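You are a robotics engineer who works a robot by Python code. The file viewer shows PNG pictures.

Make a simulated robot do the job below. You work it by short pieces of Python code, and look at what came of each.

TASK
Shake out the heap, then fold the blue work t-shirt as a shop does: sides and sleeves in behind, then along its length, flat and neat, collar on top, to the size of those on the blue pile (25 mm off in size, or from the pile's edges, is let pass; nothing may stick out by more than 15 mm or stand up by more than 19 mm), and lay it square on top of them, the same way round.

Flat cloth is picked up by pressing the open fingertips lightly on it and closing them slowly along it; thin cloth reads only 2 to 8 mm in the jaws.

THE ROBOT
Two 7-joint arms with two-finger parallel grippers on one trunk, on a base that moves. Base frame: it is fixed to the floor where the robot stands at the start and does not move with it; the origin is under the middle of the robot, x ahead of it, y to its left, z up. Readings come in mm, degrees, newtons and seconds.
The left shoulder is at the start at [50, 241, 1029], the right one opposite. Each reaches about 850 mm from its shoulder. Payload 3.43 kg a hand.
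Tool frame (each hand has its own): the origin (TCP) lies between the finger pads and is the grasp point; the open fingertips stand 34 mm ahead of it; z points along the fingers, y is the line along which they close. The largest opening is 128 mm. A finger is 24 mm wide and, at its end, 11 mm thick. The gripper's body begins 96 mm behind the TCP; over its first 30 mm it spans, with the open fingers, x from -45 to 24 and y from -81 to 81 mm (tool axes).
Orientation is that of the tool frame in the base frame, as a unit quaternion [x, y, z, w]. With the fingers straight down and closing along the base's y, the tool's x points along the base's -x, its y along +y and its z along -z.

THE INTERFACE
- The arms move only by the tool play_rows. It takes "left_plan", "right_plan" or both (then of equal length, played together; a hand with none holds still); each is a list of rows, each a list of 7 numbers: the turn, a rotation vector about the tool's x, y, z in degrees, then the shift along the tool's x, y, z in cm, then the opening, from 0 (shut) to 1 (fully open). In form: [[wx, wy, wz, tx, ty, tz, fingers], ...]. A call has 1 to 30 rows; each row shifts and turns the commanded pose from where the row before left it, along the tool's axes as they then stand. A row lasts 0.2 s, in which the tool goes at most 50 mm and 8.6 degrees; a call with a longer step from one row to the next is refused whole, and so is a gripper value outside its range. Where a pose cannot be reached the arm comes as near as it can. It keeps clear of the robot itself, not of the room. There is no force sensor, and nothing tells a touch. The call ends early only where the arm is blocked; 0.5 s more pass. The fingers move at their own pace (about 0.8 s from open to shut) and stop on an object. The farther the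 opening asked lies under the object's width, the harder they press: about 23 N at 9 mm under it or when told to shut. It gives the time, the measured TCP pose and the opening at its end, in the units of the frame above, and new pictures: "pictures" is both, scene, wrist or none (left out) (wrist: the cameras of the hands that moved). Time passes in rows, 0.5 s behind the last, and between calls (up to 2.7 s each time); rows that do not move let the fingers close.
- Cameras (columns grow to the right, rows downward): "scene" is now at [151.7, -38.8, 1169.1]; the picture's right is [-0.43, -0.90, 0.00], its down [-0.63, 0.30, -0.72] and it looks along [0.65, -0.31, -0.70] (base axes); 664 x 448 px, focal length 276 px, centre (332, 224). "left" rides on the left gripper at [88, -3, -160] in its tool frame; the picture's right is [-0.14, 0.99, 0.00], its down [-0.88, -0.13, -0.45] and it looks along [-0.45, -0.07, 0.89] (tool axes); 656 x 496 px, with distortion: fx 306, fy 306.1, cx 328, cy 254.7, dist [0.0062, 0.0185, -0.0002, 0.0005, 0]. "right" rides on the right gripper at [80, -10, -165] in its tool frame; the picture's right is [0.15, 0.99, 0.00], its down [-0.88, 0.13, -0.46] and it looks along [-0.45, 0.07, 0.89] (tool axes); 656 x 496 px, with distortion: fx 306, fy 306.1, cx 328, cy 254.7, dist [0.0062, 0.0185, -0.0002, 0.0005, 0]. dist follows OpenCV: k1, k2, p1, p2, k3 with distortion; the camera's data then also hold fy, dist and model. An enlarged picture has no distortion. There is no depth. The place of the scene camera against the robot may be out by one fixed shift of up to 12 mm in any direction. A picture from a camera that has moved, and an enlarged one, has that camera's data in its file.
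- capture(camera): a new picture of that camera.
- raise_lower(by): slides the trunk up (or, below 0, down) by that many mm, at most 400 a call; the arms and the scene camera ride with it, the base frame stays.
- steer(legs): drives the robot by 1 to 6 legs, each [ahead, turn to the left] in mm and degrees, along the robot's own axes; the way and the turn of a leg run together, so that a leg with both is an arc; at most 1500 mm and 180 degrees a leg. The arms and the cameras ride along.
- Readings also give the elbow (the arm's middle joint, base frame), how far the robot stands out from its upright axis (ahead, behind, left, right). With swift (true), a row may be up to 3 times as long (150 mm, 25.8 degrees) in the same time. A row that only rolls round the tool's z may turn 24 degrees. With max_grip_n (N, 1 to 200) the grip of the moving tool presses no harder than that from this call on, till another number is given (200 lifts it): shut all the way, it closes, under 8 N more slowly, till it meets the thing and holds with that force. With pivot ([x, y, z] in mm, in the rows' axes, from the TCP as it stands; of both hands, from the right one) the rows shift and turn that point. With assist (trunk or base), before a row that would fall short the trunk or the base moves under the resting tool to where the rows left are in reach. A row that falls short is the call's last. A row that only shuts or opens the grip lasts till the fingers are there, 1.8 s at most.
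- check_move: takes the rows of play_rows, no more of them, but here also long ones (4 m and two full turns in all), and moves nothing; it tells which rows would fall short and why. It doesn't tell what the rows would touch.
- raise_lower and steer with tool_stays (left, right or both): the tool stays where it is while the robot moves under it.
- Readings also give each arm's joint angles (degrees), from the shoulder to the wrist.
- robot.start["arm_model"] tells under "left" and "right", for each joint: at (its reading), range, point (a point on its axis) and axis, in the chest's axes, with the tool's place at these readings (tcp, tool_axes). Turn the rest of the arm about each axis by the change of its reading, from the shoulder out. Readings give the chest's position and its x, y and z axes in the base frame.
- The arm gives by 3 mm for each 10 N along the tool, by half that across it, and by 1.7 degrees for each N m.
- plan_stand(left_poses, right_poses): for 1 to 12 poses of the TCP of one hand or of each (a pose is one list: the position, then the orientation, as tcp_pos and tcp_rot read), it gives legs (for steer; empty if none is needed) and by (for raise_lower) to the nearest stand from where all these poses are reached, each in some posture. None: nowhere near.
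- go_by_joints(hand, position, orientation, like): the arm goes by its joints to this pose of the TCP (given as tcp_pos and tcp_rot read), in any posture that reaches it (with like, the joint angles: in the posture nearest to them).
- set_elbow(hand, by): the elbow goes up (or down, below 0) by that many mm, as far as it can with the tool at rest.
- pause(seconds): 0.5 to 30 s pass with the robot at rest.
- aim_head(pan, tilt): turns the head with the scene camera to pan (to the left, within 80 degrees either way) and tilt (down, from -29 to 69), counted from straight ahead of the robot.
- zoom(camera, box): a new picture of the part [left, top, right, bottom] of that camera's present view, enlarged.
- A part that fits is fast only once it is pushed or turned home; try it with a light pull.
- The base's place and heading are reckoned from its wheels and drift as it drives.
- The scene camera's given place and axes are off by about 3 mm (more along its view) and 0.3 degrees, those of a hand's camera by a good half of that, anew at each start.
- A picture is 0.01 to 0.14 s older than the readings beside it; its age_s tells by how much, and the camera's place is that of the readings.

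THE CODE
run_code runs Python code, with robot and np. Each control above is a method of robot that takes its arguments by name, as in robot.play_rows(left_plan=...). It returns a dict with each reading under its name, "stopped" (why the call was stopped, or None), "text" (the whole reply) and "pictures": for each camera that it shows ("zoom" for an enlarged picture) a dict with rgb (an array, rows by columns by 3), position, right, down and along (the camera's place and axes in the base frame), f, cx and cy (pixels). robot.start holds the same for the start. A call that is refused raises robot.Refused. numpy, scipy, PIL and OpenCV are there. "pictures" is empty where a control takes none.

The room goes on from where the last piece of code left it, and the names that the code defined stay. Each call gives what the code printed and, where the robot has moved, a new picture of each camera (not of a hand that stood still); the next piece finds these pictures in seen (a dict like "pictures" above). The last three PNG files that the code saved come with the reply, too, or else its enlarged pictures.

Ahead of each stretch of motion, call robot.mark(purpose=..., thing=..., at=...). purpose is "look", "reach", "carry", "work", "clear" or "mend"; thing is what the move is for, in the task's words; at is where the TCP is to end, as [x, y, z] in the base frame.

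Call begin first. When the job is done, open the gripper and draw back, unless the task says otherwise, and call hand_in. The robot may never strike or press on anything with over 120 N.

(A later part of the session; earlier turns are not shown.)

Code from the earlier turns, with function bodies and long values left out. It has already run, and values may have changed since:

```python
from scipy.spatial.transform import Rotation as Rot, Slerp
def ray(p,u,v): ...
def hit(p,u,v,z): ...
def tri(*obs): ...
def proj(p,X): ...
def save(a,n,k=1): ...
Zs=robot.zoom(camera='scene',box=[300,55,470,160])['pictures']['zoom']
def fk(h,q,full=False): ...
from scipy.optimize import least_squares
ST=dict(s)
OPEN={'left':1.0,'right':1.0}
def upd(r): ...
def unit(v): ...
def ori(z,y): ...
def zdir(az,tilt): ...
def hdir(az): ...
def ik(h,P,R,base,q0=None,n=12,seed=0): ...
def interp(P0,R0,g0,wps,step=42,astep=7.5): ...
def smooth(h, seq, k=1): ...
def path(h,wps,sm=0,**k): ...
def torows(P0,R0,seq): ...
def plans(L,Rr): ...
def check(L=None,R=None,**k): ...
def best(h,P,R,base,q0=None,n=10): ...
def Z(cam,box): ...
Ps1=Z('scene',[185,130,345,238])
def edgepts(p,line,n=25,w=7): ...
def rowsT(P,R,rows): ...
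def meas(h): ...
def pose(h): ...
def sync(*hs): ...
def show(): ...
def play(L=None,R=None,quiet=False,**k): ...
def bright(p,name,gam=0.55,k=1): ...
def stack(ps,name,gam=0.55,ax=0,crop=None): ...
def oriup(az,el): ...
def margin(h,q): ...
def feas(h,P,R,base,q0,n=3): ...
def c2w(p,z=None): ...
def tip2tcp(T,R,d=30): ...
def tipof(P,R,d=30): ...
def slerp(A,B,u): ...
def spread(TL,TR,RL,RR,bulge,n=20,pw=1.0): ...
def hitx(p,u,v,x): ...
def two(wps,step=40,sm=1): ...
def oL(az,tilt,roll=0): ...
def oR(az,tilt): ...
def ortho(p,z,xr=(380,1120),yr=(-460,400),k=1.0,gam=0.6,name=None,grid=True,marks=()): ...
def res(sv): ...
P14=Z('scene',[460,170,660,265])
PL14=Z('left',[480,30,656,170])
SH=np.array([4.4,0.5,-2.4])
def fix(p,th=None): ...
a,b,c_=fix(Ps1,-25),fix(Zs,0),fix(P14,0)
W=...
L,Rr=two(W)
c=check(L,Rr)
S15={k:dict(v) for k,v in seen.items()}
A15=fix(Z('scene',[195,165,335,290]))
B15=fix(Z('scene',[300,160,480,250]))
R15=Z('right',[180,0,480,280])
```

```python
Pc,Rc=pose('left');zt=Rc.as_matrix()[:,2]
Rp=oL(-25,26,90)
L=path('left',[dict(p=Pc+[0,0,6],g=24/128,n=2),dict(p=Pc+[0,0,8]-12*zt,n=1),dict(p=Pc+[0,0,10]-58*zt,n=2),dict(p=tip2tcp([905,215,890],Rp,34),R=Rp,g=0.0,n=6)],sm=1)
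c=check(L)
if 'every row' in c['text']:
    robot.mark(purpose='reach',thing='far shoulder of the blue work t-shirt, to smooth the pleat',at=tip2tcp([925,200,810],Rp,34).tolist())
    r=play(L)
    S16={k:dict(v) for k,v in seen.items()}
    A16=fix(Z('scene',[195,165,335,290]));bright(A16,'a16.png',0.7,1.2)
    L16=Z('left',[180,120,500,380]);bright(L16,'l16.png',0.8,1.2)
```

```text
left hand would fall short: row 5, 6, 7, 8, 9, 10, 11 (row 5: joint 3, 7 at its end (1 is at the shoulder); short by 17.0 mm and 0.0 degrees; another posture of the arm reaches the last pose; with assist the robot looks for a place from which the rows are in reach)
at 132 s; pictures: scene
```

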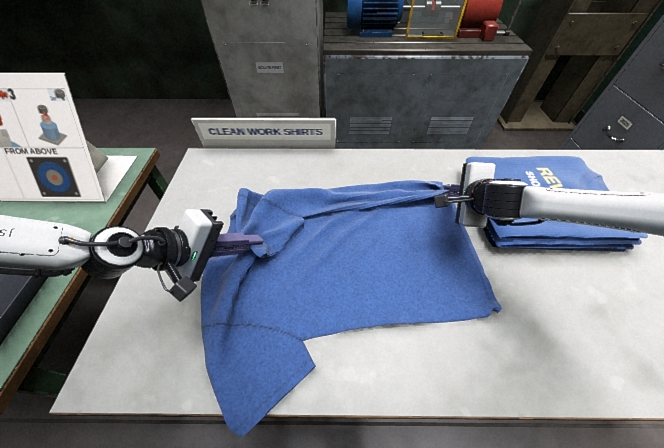

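```python
for roll,r1,t1 in[(0,75,42),(20,70,40),(0,60,38)]:
    Rp=oL(-25,26,roll)
    L=path('left',[dict(p=Pc+[0,0,6],g=24/128,n=2),dict(p=Pc+[0,0,8]-14*zt,n=1),dict(p=Pc+[12,0,16]-55*zt,R=oL(-46,t1,r1)),dict(p=tip2tcp([905,215,890],Rp,34),R=Rp,g=0.0)],sm=1)
    print(roll,r1,t1,len(L));c=check(L)
    if 'every row' in c['text']: break
if 'every row' in c['text']:
    robot.mark(purpose='reach',thing='far shoulder of the blue work t-shirt, to smooth the pleat',at=tip2tcp([925,200,810],Rp,34).tolist())
    r=play(L)
    S16={k:dict(v) for k,v in seen.items()}
    A16=fix(Z('scene',[195,165,335,290]));bright(A16,'a16.png',0.7,1.2)
    L16=Z('left',[180,120,500,380]);bright(L16,'l16.png',0.8,1.2)
```

```text
0 75 42 19
left hand would fall short: row 5, 6 (row 5: joint 3, 7 at its end (1 is at the shoulder); short by 16.0 mm and 5.0 degrees; another posture of the arm reaches the last pose; with assist the robot looks for a place from which the rows are in reach)
20 70 40 16
left hand would fall short: row 5, 6, 16 (row 5: joint 3, 7 at its end (1 is at the shoulder); short by 17.0 mm and 7.0 degrees; another posture of the arm reaches the last pose; with assist the robot looks for a place from which the rows are in reach)
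0 60 38 19
left hand would fall short: row 5, 6, 7, 8 (row 5: joint 3, 7 at its end (1 is at the shoulder); short by 6.0 mm and 3.0 degrees; another posture of the arm reaches the last pose; with assist the robot looks for a place from which the rows are in reach)
at 132 s; pictures: scene
```

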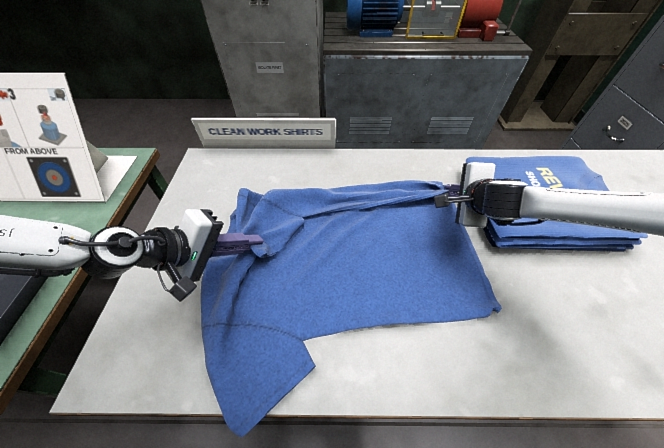

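```python
T0=tipof(Pc,Rc,34);found=None
import itertools,io,contextlib
def ok(L=None,R=None):
    with contextlib.redirect_stdout(io.StringIO()): c=check(L,R)
    return 'every row' in c['text'],c['text']
for az1,t1,r1,roll in itertools.product((-46,-60,-30),(28,20),(85,70),(30,)):
    Rp=oL(-25,26,roll);R1=oL(az1,t1,r1+(-46-az1))
    L=path('left',[dict(p=Pc+[0,0,6],g=24/128,n=2),dict(p=tip2tcp(T0+[-8,22,48],R1,34),R=R1),dict(p=tip2tcp([895,210,885],Rp,34),R=Rp,g=0.0)],sm=1)
    k,t=ok(L);print(az1,t1,r1,roll,len(L),t[:110])
    if k and found is None: found=(L,Rp);break
```

```text
-46 28 85 30 15 left hand would fall short: row 3, 4, 5 (row 3: joint 3, 7 at its end (1 is at the shoulder); short by 7.0 mm 
-46 28 70 30 14 left hand would fall short: row 4, 5, 6 (row 4: joint 3, 7 at its end (1 is at the shoulder); short by 13.0 mm
-46 20 85 30 16 left hand would fall short: row 3, 4, 5, 6 (row 3: joint 3, 7 at its end (1 is at the shoulder); short by 5.0 
-46 20 70 30 16 left hand would fall short: row 4, 5, 6, 7 (row 4: joint 3, 7 at its end (1 is at the shoulder); short by 11.0
-60 28 85 30 20 left hand would fall short: row 3, 4, 5, 6 (row 3: joint 3, 7 at its end (1 is at the shoulder); short by 4.0 
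-60 28 70 30 17 left hand would fall short: row 3, 4, 5 (row 3: joint 3, 7 at its end (1 is at the shoulder); short by 7.0 mm 
-60 20 85 30 21 left hand would fall short: row 3, 4, 5, 6, 7 (row 3: joint 3, 7 at its end (1 is at the shoulder); short by 3
-60 20 70 30 18 left hand would fall short: row 3, 4, 5, 6 (row 3: joint 3, 7 at its end (1 is at the shoulder); short by 6.0 
-30 28 85 30 14 left hand would fall short: row 4, 5, 6, 7, 8, 13, 14 (row 4: joint 3, 7 at its end (1 is at the shoulder); sh
-30 28 70 30 14 left hand would fall short: row 10, 12, 13, 14 (row 10: joint 3, 7 at its end (1 is at the shoulder); short by
-30 20 85 30 15 left hand would fall short: row 4, 5, 6, 7, 8, 9 (row 4: joint 3, 7 at its end (1 is at the shoulder); short b
-30 20 70 30 14 left hand would fall short: row 5, 6, 7, 8, 10 (row 5: joint 3, 7 at its end (1 is at the shoulder); short by
at 132 s; pictures: scene
```

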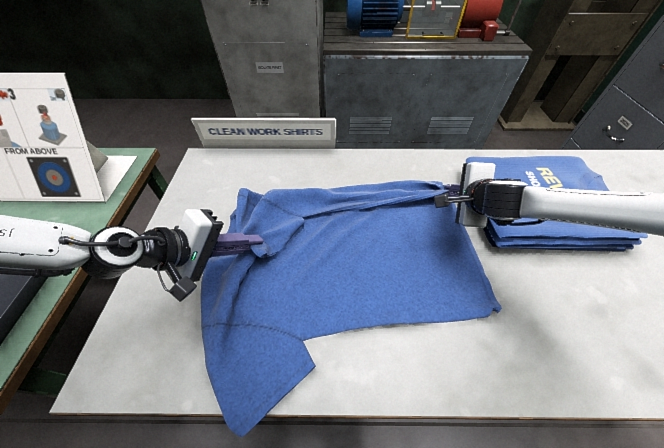

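```python
def basenow(cz=None):
    c=ST['chest position'];return (c[0],c[1],ST['robot x, y, heading'][2],cz or c[2])
def ikfix(h,P,R,base,q0,j,val):
    bx,by,th,cz=base;Rb=Rot.from_euler('z',th,degrees=True)
    Pc_=Rb.inv().apply(np.array(P,float)-[bx,by,cz]);Rc_=(Rb.inv()*R).as_matrix()
    def f(q):
        p,o=fk(h,q);return np.r_[p-Pc_,Rot.from_matrix(o@Rc_.T).as_rotvec()*300,(q[j]-val)*5,(q-q0)*0.001]
    r=least_squares(f,np.array(q0,float));return np.linalg.norm(r.fun[:7]),r.x
q=np.array(ST['left_joint angles'])
for v in range(-146,-60,10):
    e,q=ikfix('left',Pc,Rc,basenow(),q,2,v);print(v,round(e,1),q.round(),fk('left',q,True)[2][3].round())
q=np.array(ST['left_joint angles'])
for cz in range(1224,1050,-20):
    e,q=ikfix('left',Pc,Rc,basenow(cz),q,2,-146+(1224-cz)*0.15);print(cz,round(e,1),q.round())
for cz in(1224,1100):
  for roll in(0,45,90):
    Rp=oL(-25,24,roll);e,q=ikfix('left',tip2tcp([925,230,806],Rp,34),Rp,basenow(cz),np.array([80,30,-110,50,-70,40,-30-roll]),2,-115);print(cz,roll,round(e,1),q.round())
```

```text
-146 0.0 [  99.   50. -146.  109.  -34.  -13. -147.] [259. 470.  18.]
-136 0.0 [  93.   55. -136.  109.   -8.  -10. -178.] [241. 486.  -5.]
-126 0.0 [  86.   58. -126.  109.   19.  -11. -209.] [226. 496. -25.]
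-116 0.0 [  78.   60. -116.  109.   36.  -13. -230.] [213. 502. -44.]
-106 0.0 [  70.   62. -106.  109.   45.  -16. -243.] [201. 506. -61.]
-96 0.0 [  62.   63.  -96.  109.   51.  -19. -252.] [190. 507. -77.]
-86 0.0 [  54.   63.  -86.  109.   55.  -22. -258.] [180. 507. -93.]
-76 0.0 [  46.   62.  -76.  109.   57.  -25. -264.] [ 169.  506. -110.]
-66 0.0 [  38.   61.  -66.  109.   59.  -28. -269.] [ 159.  503. -127.]
1224 0.0 [  99.   50. -146.  109.  -35.  -13. -146.]
1204 0.0 [ 101.   53. -143.  111.  -15.  -10. -167.]
1184 0.0 [ 102.   56. -140.  114.   10.  -10. -193.]
1164 0.0 [ 104.   59. -137.  116.   33.  -11. -216.]
1144 0.0 [ 105.   61. -134.  117.   49.  -14. -232.]
1124 0.0 [ 106.   63. -131.  119.   60.  -17. -242.]
1104 0.0 [ 107.   65. -128.  120.   67.  -20. -248.]
1084 0.0 [ 108.   67. -125.  121.   73.  -24. -253.]
1064 0.0 [ 109.   68. -122.  122.   78.  -27. -256.]
1224 0 0.0 [  83.   32. -115.   56.  -76.   39.   -4.]
1224 45 0.0 [  83.   32. -115.   56.  -76.   39.  -49.]
1224 90 0.0 [  83.   32. -115.   56.  -76.   39.  -94.]
1100 0 0.0 [  98.   37. -115.   66.  -76.   51.    1.]
1100 45 0.0 [  98.   37. -115.   66.  -76.   51.  -44.]
1100 90 0.0 [  98.   37. -115.   66.  -76.   51.  -89.]
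at 132 s; pictures: none, as the robot has not moved
```

```python
def fkw(h,q,base=None):
    bx,by,th,cz=base or basenow();Rb=Rot.from_euler('z',th,degrees=True);p,o=fk(h,q);return Rb.apply(p)+[bx,by,cz],Rb*Rot.from_matrix(o)
def jvia(h,q0,fixed,tip,d=34):
    q0=np.array(q0,float);free=[i for i in range(7) if i not in fixed]
    for i,v in fixed.items(): q0[i]=v
    def f(x):
        q=q0.copy();q[free]=x;return np.r_[tipof(*fkw(h,q),d)-tip,(x-q0[free])*0.01]
    q=q0.copy();q[free]=least_squares(f,q0[free]).x;return q
def jpath(h,qs,gs,step=35,astep=7.2):
    P0,R0=pose(h);Pk,Rk=fkw(h,qs[0]);dP=P0-Pk;dR=R0*Rk.inv();out=[];g0=OPEN[h]
    for qa,qb,g1 in zip(qs[:-1],qs[1:],gs):
        n=1
        while True:
            ps=[fkw(h,qa+(qb-qa)*i/n) for i in range(n+1)]
            if all(np.linalg.norm(a[0]-b[0])<=step and np.degrees((a[1].inv()*b[1]).magnitude())<=astep for a,b in zip(ps[:-1],ps[1:])): break
            n+=1
        out+=[(p+dP,dR*r,g0+(g1-g0)*(i+1)/n) for i,(p,r) in enumerate(ps[1:])];g0=g1
    return out
q0=np.array(ST['left_joint angles']);qa=jvia('left',q0,{2:-146,4:-34,5:-13,6:-146},T0+[0,0,5])
for j5,j6,j3 in[(-45,8,-142),(-40,10,-140),(-55,6,-143),(-50,12,-145)]:
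    q1=jvia('left',q0,{2:j3,4:j5,5:j6,6:-125},T0+[-6,24,48]);P1,R1=fkw('left',q1)
    Rp=oL(-25,24,35);e,q2=ikfix('left',tip2tcp([895,208,885],Rp,34),Rp,basenow(),np.array([90,32,-125,56,-76,39,-40.]),2,-128)
    L=jpath('left',[q0,(q0+qa)/2,qa,q1,q2],[0.1,24/128,24/128,0])
    k,t=ok(L);print(q1.round(),q2.round(),np.round(R1.as_matrix()[:,2],2).tolist(),len(L),t[:120])
    if k: break
print(np.array([tipof(a[0],a[1],34) for a in L]))
```

```text
[ 106.   60. -142.  108.  -45.    8. -125.] [ 101.   36. -128.   75.  -76.   39.  -25.] [0.42, -0.6, -0.69] 17 every row is in reach
[[758.5 132.2 837.8]
 [758.9 132.5 840.2]
 [758.3 137.1 855.9]
 [756.2 145.1 870.3]
 [752.9 156.5 883.2]
 [763.  159.4 880.1]
 [773.5 162.6 877.3]
 [784.4 166.3 874.9]
 [795.6 170.3 873. ]
 [807.3 174.5 871.8]
 [819.4 179.1 871.2]
 [831.8 183.8 871.4]
 [844.4 188.7 872.3]
 [857.2 193.7 874.1]
 [870.1 198.7 876.8]
 [883.  203.7 880.4]
 [895.8 208.7 884.9]]
at 132 s; pictures: scene
```

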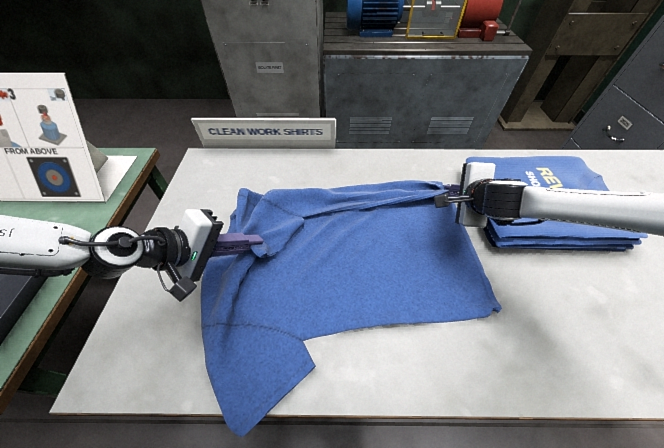

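```python
for off in([-18,32,42],[-12,28,44],[-6,24,48]):
    q1=jvia('left',q0,{2:-142,4:-45,5:8,6:-125},T0+off)
    L=jpath('left',[q0,(q0+qa)/2,qa,q1,q2],[26/128]*3+[26/128])
    L=[(a[0],a[1],26/128 if i<11 else 0.) for i,a in enumerate(L)]
    k,t=ok(L);print(off,t[:100])
    if k: break
if k:
    robot.mark(purpose='reach',thing='far shoulder of the blue work t-shirt, to smooth the pleat',at=tip2tcp([925,200,810],Rp,34).tolist())
    r=play(L)
    S16={k:dict(v) for k,v in seen.items()}
    A16=fix(Z('scene',[195,165,335,290]));bright(A16,'a16.png',0.7,1.2)
    L16=Z('left',[180,120,500,380]);bright(L16,'l16.png',0.8,1.2)
```

```text
[-18, 32, 42] every row is in reach
left rows 16 err [-1.3  0.2  0.6] deg 0.3
left [881.9 214.7 916.5] z [0.37, -0.17, -0.91] y [-0.82, -0.52, -0.23] w 0.0 q [110.3, 27.6, -147.6, 75.5, -54.3, 28.7, -33.5] elb [566.0, 347.0, 1305.0]
right [ 899.5 -335.3  846.1] z [0.74, -0.07, -0.67] y [0.66, -0.06, 0.75] w 3.2 q [77.4, 44.6, -112.7, 83.1, -157.9, 38.3, 1.1] elb [523.0, -474.0, 1165.0]
t 135.8 base [245.8, -27.9, -0.1] chest [247.5, -28.0, 1223.3] head [0.0, 52.0]
at 136 s; pictures: scene, left, a16.png, l16.png
```

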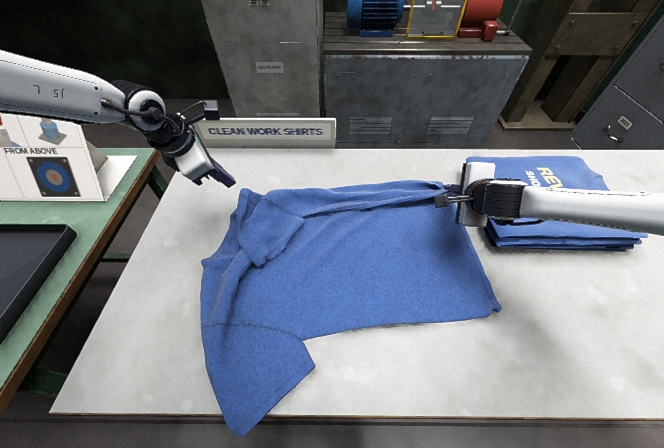

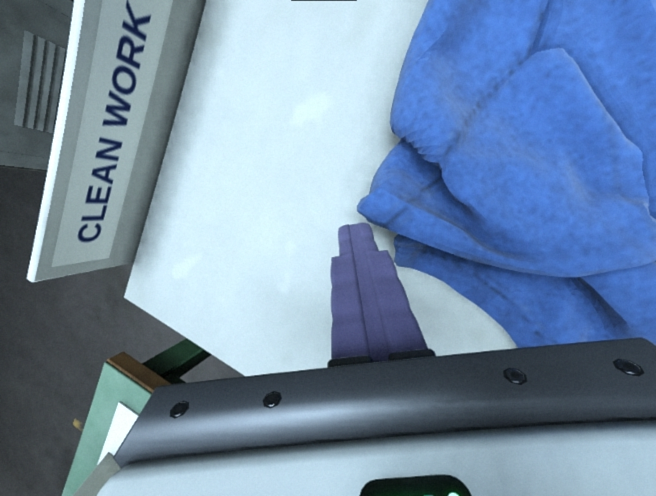

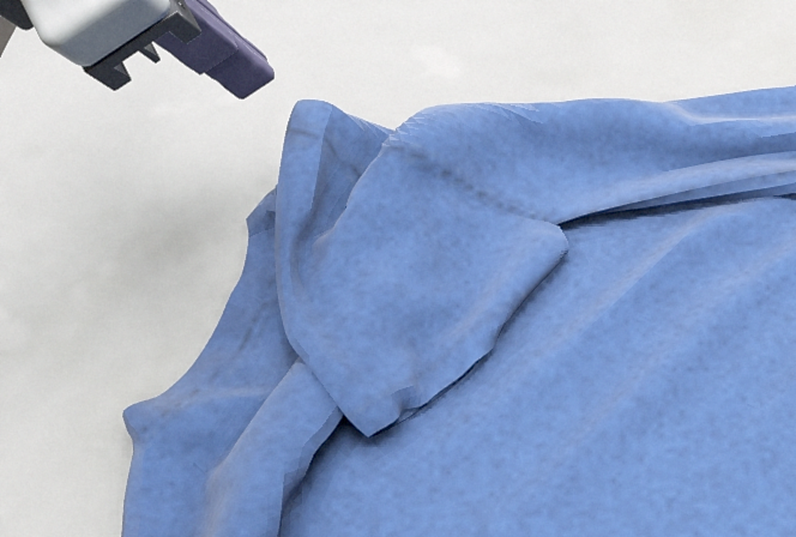

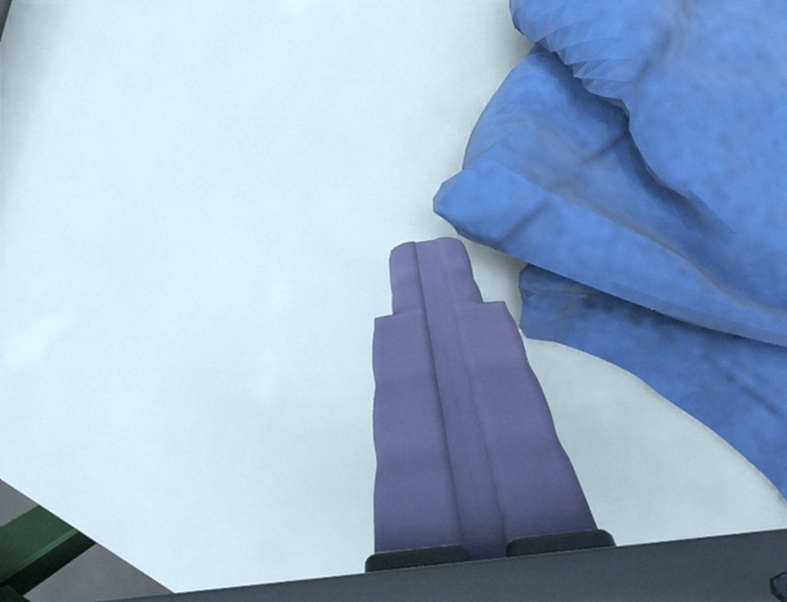

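```python
k=1.2
print('tab',tri((A16,312/k,101/k),(L16,436/k,197/k)),'seam at armhole',tri((A16,290/k,130/k),(L16,505/k,250/k)),'neck',tri((A16,247/k,218/k),(L16,523/k,335/k)),'pleat top',tri((A16,395/k,135/k),(L16,590/k,85/k)))
print('sleeve low corner',tri((A16,563/k,228/k),(S16['left'],560,48)))
Ca=fix(Z('scene',[170,135,210,165]));Cb=Z('left',[100,275,150,315])
for z in(796,800,804): print(z,hit(S16['left'],125,297,z),hit(fix(S16['scene']),188,149,z))
```

```text
tab (array([907.6, 191. , 852.9]), [1.4, 1.4]) seam at armhole (array([878.8, 196.6, 858.1]), [1.6, 1.6]) neck (array([859.7, 231.6, 802.4]), [3.0, 3.0]) pleat top (array([878.8, 138.8, 853.5]), [0.2, 0.2])
sleeve low corner (array([637.5,  94. , 987.7]), [91.3, 91.3])
796 [23246.7 -9286.6   796. ] [1145.7  436.5  796. ]
800 [22724.4 -9068.5   800. ] [1140.4  433.2  800. ]
804 [22202.1 -8850.5   804. ] [1135.   429.8  804. ]
at 136 s; pictures: 178_zoom.png, 179_zoom.png
```

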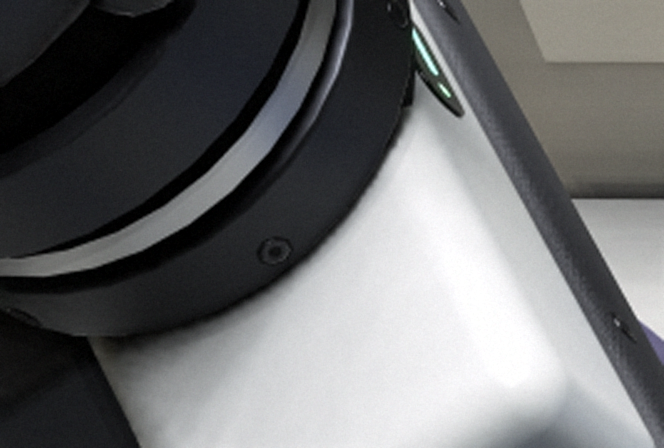

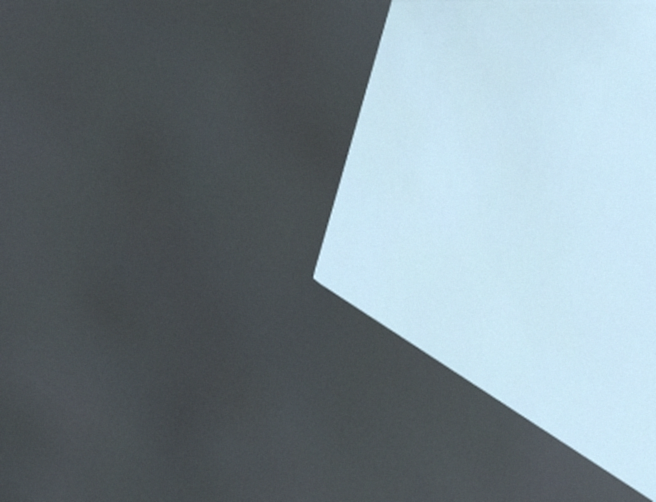

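```python
S16={k_:dict(v) for k_,v in seen.items()}
print('table corner',tri((Cb,313,277),(fix(S15['scene']),188,149)),hit(Cb,313,277,800))
Rt_=oL(-5,22,5)
L=path('left',[dict(p=tip2tcp([888,193,878],Rt_,34),R=Rt_,g=52/128),dict(p=tip2tcp([899,191,827],Rt_,34),step=20)])
k_,t=ok(L);print(t)
if k_:
    robot.mark(purpose='reach',thing='far shoulder of the blue work t-shirt, to pull the pleat out',at=L[-1][0].tolist())
    r=play(L)
    A17=fix(Z('scene',[195,165,335,290]));bright(A17,'a17.png',0.7,1.2)
    L17=Z('left',[220,130,460,330]);bright(L17,'l17.png',0.8,1.2)
```

```text
table corner (array([1165.7,  447.2,  779.1]), [2.7, 2.7]) [1143.9  425.5  800. ]
every row is in reach
left rows 10 err [-1.4 -0.2 -0.2] deg 0.1
left [884.9 191.9 858.3] z [0.37, -0.03, -0.93] y [-0.17, -0.99, -0.03] w 51.9 q [96.4, 25.6, -132.5, 71.0, -87.1, 37.9, 39.6] elb [584.0, 333.0, 1242.0]
right [ 899.5 -335.6  846. ] z [0.74, -0.07, -0.67] y [0.66, -0.06, 0.75] w 3.2 q [77.4, 44.7, -112.7, 83.2, -157.9, 38.4, 1.1] elb [523.0, -474.0, 1165.0]
t 138.2 base [245.8, -27.9, -0.1] chest [247.5, -28.1, 1223.0] head [0.0, 52.0]
at 138 s; pictures: scene, left, a17.png, l17.png
```

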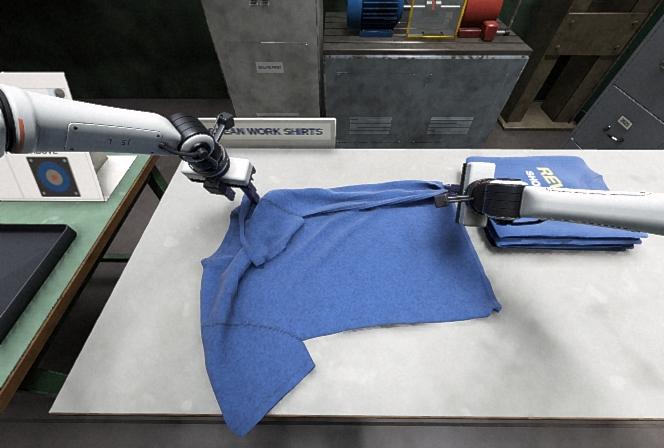

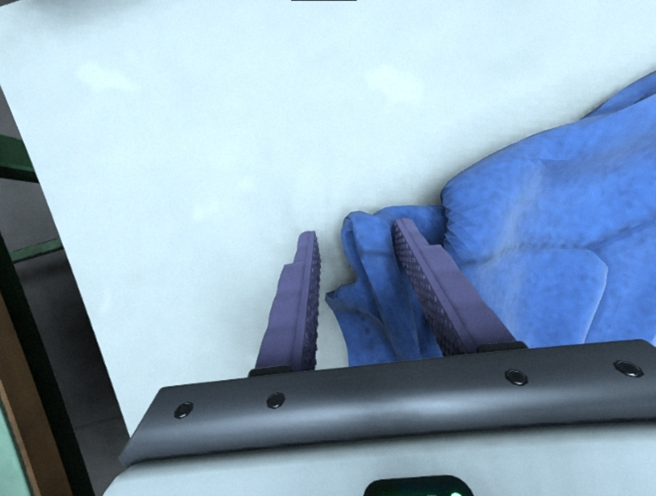

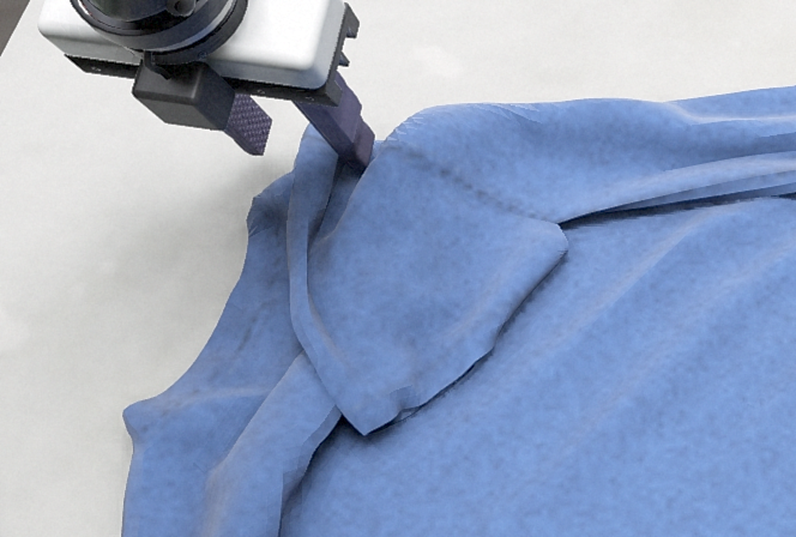

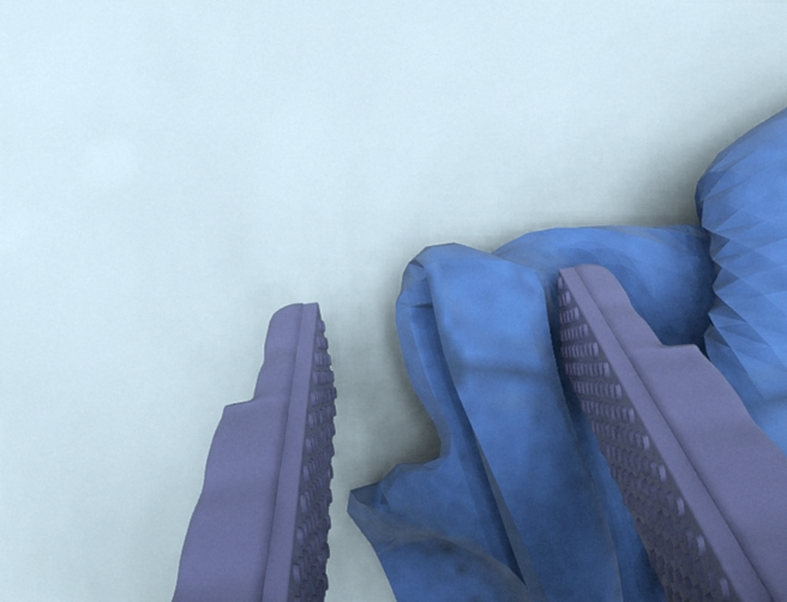

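```python
L=path('left',[dict(p=tip2tcp([901,187,820],Rt_,34),n=1),dict(p=tip2tcp([901,183,819],Rt_,34),g=0,n=4),dict(p=tip2tcp([901,184,820],Rt_,34),n=2)])
r=play(L)
if ST['left_width']>1.5:
    L=path('left',[dict(p=tip2tcp([915,212,828],Rt_,34),step=15),dict(p=tip2tcp([928,243,820],Rt_,34),step=15)])
    robot.mark(purpose='work',thing='pull the pleat out of the blue work t-shirt\'s shoulder',at=L[-1][0].tolist())
    r=play(L)
Z18=fix(Z('scene',[70,110,594,448]));ortho(Z18,805,name='o18.png')
A18=fix(Z('scene',[170,150,350,330]));bright(A18,'a18.png',0.7,1.5)
L18=Z('left',[220,100,656,400]);bright(L18,'l18.png',0.8,1.2)
```

```text
left rows 7 err [-1.1 -0.3 -0.7] deg 0.1
left [887.2 184.8 850.8] z [0.37, -0.03, -0.93] y [-0.17, -0.99, -0.03] w 6.5 q [91.5, 26.7, -124.7, 69.3, -93.1, 41.7, 39.7] elb [583.1, 337.0, 1220.0]
right [ 899.6 -335.5  846.1] z [0.74, -0.07, -0.67] y [0.66, -0.06, 0.75] w 3.2 q [77.2, 44.7, -112.3, 83.0, -157.9, 38.4, 0.8] elb [523.0, -474.0, 1164.0]
t 139.8 base [245.8, -27.9, -0.1] chest [247.5, -28.1, 1223.7] head [0.0, 52.0]
left rows 6 err [-1.3 -0.3 -0.8] deg 0.1
left [914.  243.8 850.7] z [0.37, -0.03, -0.93] y [-0.17, -0.99, -0.03] w 6.8 q [87.8, 29.6, -120.2, 58.5, -85.2, 42.5, 22.4] elb [576.0, 351.0, 1203.0]
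right [ 899.7 -335.5  846.3] z [0.74, -0.06, -0.67] y [0.66, -0.06, 0.75] w 3.2 q [77.2, 44.7, -112.3, 83.0, -157.9, 38.4, 0.8] elb [523.0, -474.0, 1164.0]
t 141.5 base [245.8, -27.9, -0.1] chest [247.5, -28.1, 1223.7] head [0.0, 52.0]
at 142 s; pictures: scene, left, o18.png, a18.png, l18.png
```

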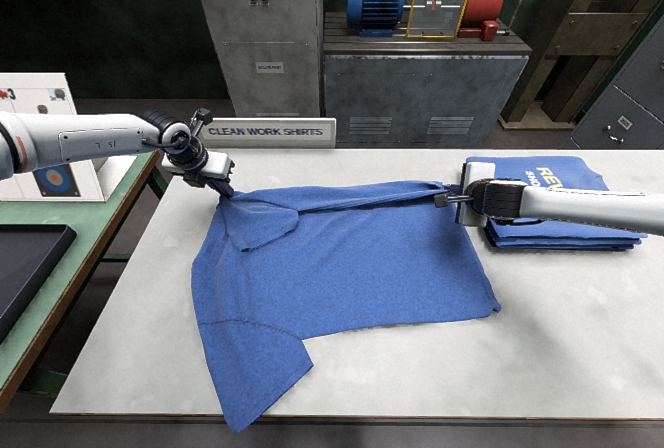

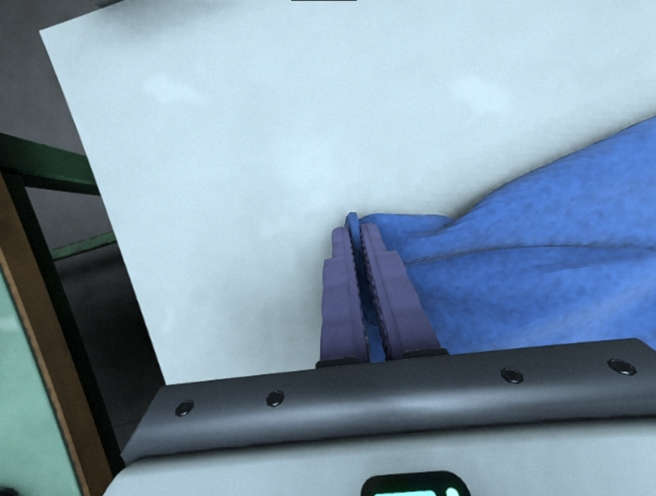

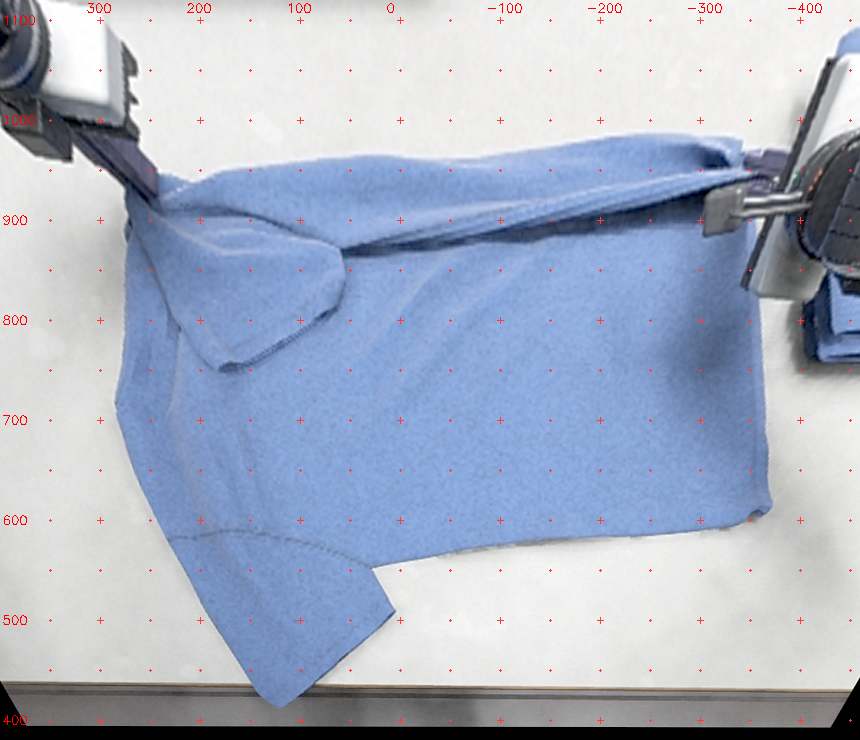

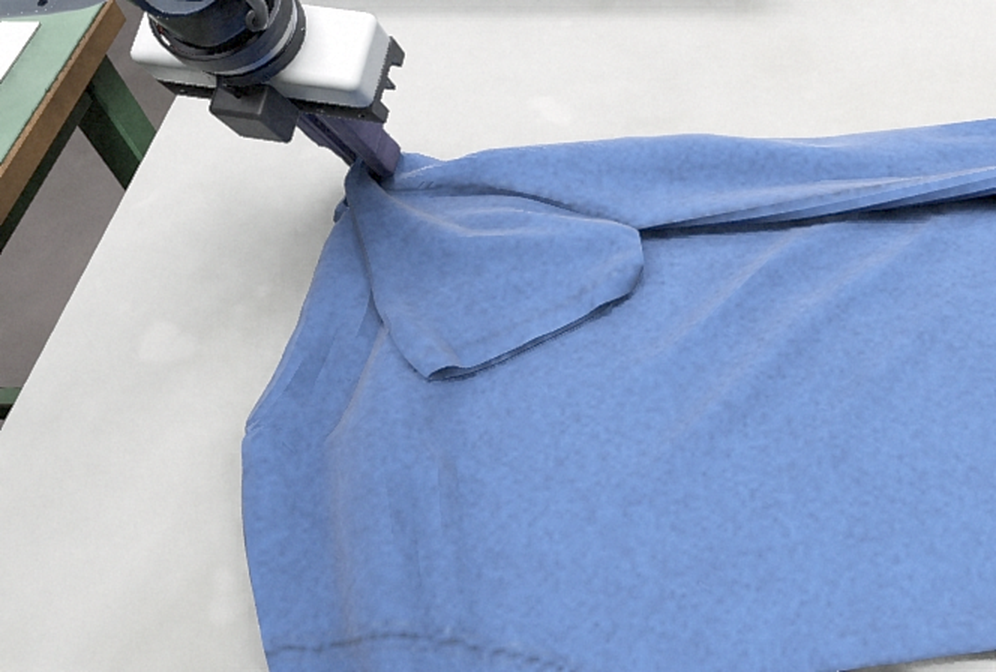

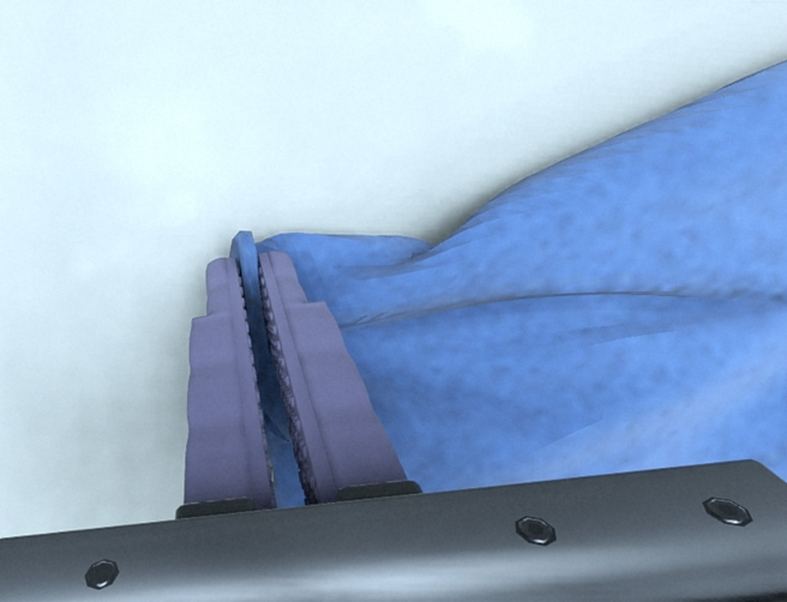

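```python
H18=fix(Z('scene',[455,280,520,335]));bright(H18,'h18.png',0.7,1.2)
N18=fix(Z('scene',[180,300,350,440]));ortho(N18,803,xr=(380,640),yr=(-40,280),k=2.5,name='n18.png')
ortho(H18,803,xr=(560,680),yr=(-400,-290),k=5,name='h18o.png');
```

```text
at 142 s; pictures: h18.png, n18.png, h18o.png
```

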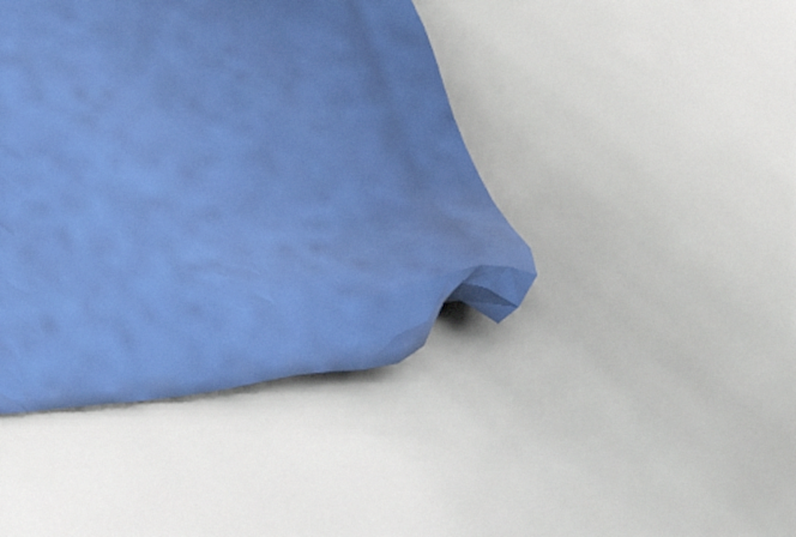

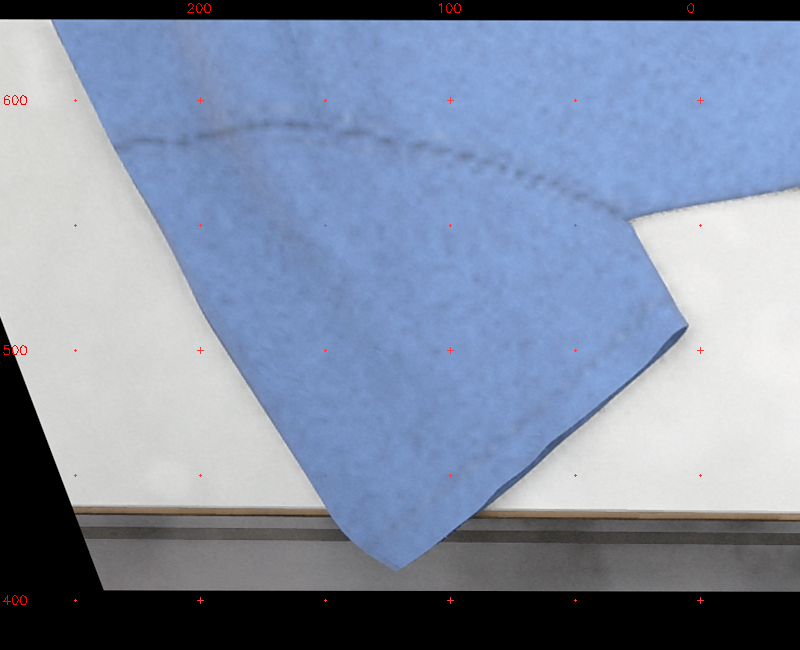

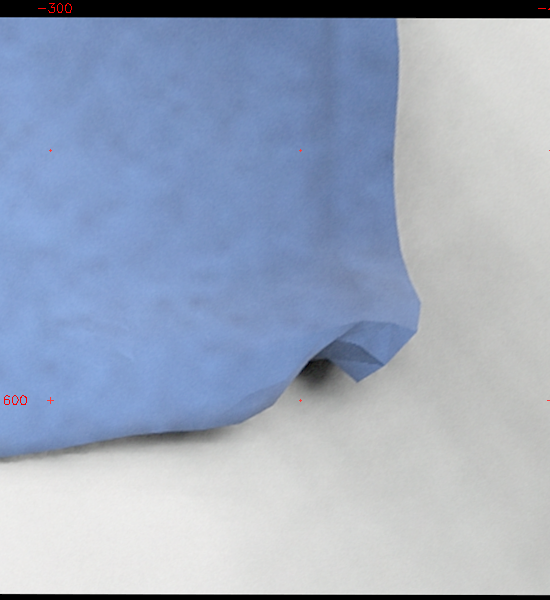

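```python
def pinchR(az_close,lean,cam_sign=1,tilt_x=0):
    """closing along az_close; lean>0 lowers the finger on the -az_close side; camera at az_close+90*cam_sign; tilt_x points the fingers toward the camera side"""
    c=hdir(az_close);x=hdir(az_close+90*cam_sign);a=np.radians(lean);b=np.radians(tilt_x)
    z=(np.sin(a)*c-np.cos(a)*np.array([0,0,1.]));x2=np.cos(b)*x-np.sin(b)*z;z2=np.cos(b)*z+np.sin(b)*x
    return ori(z2,np.cross(z2,x2))
RLn=pinchR(41,5,-1);RRn=pinchR(3,5,1)
SL=np.array([466,89.]);SR=np.array([611,-336.])
Pc,Rc=pose('left');Pr,Rr_=pose('right');zl=Rc.as_matrix()[:,2];zr=Rr_.as_matrix()[:,2]
L=path('left',[dict(p=Pc+[2,9,-3],n=2),dict(p=Pc+[2,10,-3],g=30/128,n=1),dict(p=Pc+[2,11,-2],n=2),dict(p=Pc+[0,14,0]-60*zl,n=3),dict(p=tip2tcp([*SL,875],RLn,34),R=RLn,g=52/128,n=12)],sm=1)
Rr=path('right',[dict(p=Pr+[-8,0,-3],n=2),dict(p=Pr+[-8,0,1],g=24/128,n=1),dict(p=Pr+[-8,0,3],n=2),dict(p=Pr+[-8,-8,8]-55*zr,n=3),dict(p=tip2tcp([*SR,870],RRn,34),R=RRn,g=52/128,n=12)],sm=1)
k_,t=ok(L,Rr);print(t)
print(ok(L+interp(*L[-1],[dict(p=tip2tcp([*SL,798],RLn,34))]),Rr+interp(*Rr[-1],[dict(p=tip2tcp([*SR,798],RRn,34))]))[1])
```

```text
left hand would fall short: row 20 (row 20: joint 4 at its end (1 is at the shoulder); short by 20.0 mm and 2.0 degrees; the last pose is in reach with the trunk moved by -350.0 mm; with assist the robot looks for a place from which the rows are in reach)
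left hand would fall short: row 20 (row 20: joint 4 at its end (1 is at the shoulder); short by 20.0 mm and 2.0 degrees; another posture of the arm reaches the last pose; with assist the robot looks for a place from which the rows are in reach)
at 142 s; pictures: scene
```

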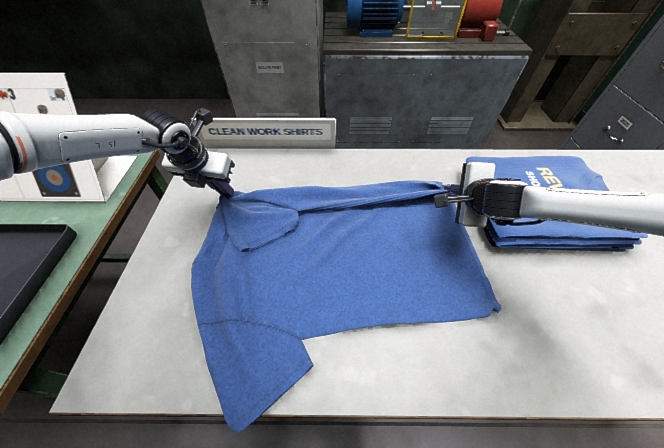

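```python
L=path('left',[dict(p=Pc+[2,9,-3],n=2),dict(p=Pc+[2,10,-3],g=30/128,n=1),dict(p=Pc+[2,11,-2],n=2),dict(p=Pc+[0,14,0]-70*zl,n=3)],sm=1)
Rr=path('right',[dict(p=Pr+[-8,0,-3],n=2),dict(p=Pr+[-8,0,1],g=24/128,n=1),dict(p=Pr+[-8,0,3],n=2),dict(p=Pr+[-8,-6,14]-62*zr,n=3)],sm=1)
k_,t=ok(L,Rr);print(t)
if k_:
    robot.mark(purpose='clear',thing='far side of the blue work t-shirt',at=L[-1][0].tolist())
    r=play(L,Rr)
    robot.mark(purpose='reach',thing='near sleeve and near hem corner of the blue work t-shirt',at=tip2tcp([*SL,800],RLn,34).tolist())
    r=upd(robot.steer(legs=[[-50,0]]));sync()
    L=path('left',[dict(p=tip2tcp([*SL,865],RLn,34),R=RLn,g=52/128,n=12)])
    Rr=path('right',[dict(p=tip2tcp([*SR,865],RRn,34),R=RRn,g=52/128,n=12)])
    k_,t=ok(L+interp(*L[-1],[dict(p=tip2tcp([*SL,798],RLn,34))]),Rr+interp(*Rr[-1],[dict(p=tip2tcp([*SR,798],RRn,34))]));print(t)
    Z19=fix(Z('scene',[70,110,594,448]));ortho(Z19,805,name='o19.png');bright(Z19,'z19.png',0.7,1.4)
```

```text
every row is in reach
left rows 8 err [-1.  -0.1 -0.3] deg 0.1
right rows 8 err [-0.7 -0.  -0.3] deg 0.3
left [888.2 260.3 916.1] z [0.38, -0.03, -0.93] y [-0.17, -0.99, -0.03] w 29.9 q [97.8, 38.6, -121.0, 73.6, -88.5, 47.6, 27.5] elb [550.0, 392.0, 1248.0]
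right [ 846.1 -337.6  900.9] z [0.74, -0.07, -0.67] y [0.66, -0.06, 0.75] w 24.1 q [83.7, 55.6, -113.0, 102.8, -157.1, 47.5, -0.5] elb [485.0, -515.0, 1195.0]
t 143.8 base [245.8, -27.9, -0.1] chest [247.8, -28.1, 1223.9] head [0.0, 52.0]
every row is in reach
at 145 s; pictures: scene, right, left, o19.png, z19.png
```

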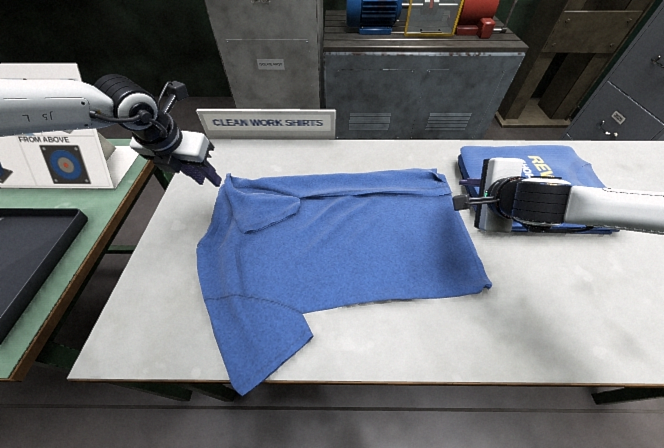

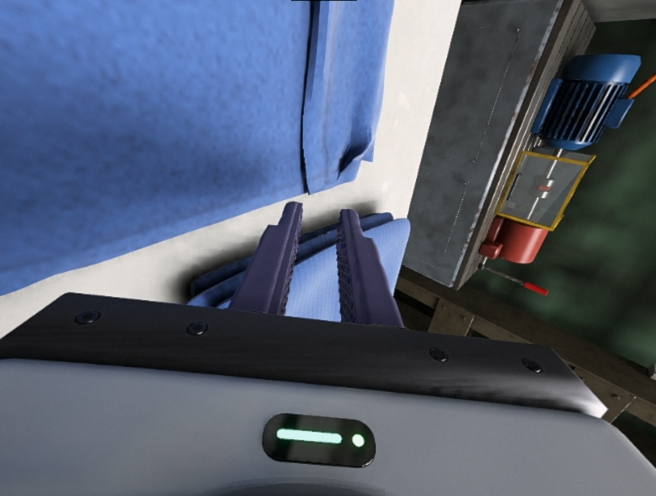

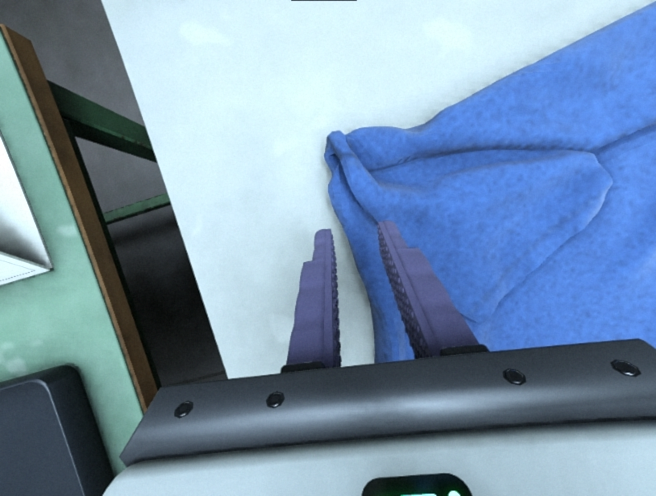

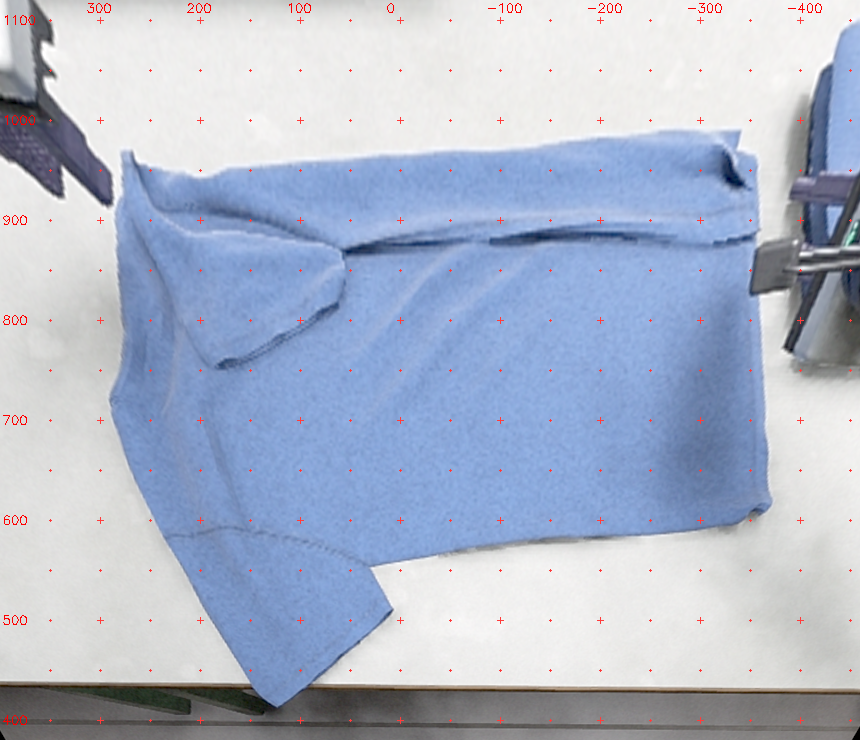

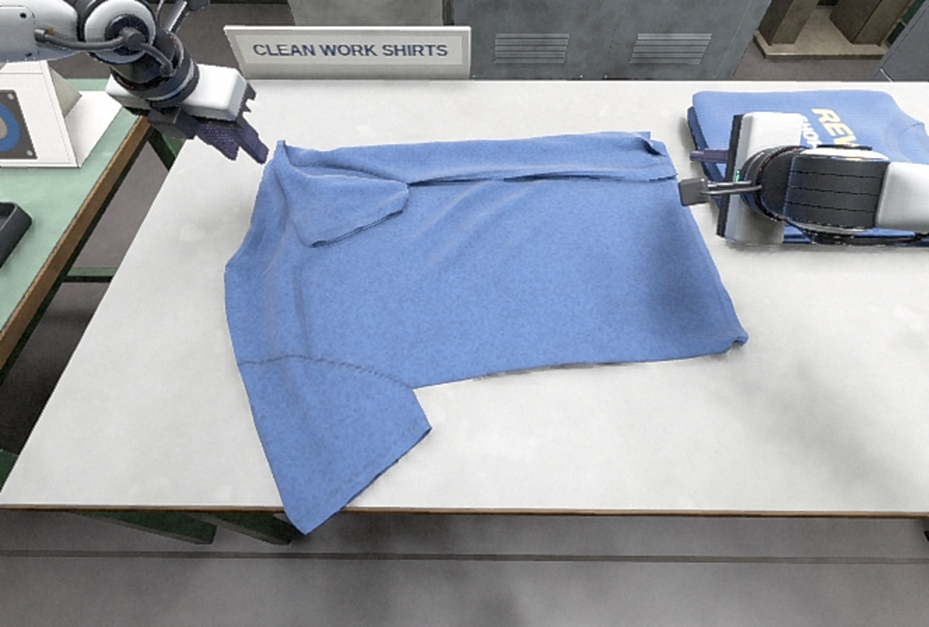

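```python
S19={k_:(fix(v) if k_=='scene' else dict(v)) for k_,v in seen.items()}
A19=fix(Z('scene',[195,160,315,245]));bright(A19,'a19.png',0.7,1.5)
L19=Z('left',[300,100,640,360]);bright(L19,'l19.png',0.8,1.5)
R19=Z('right',[270,90,420,210]);bright(R19,'r19.png',0.8,1.0)
```

```text
at 145 s; pictures: a19.png, l19.png, r19.png
```

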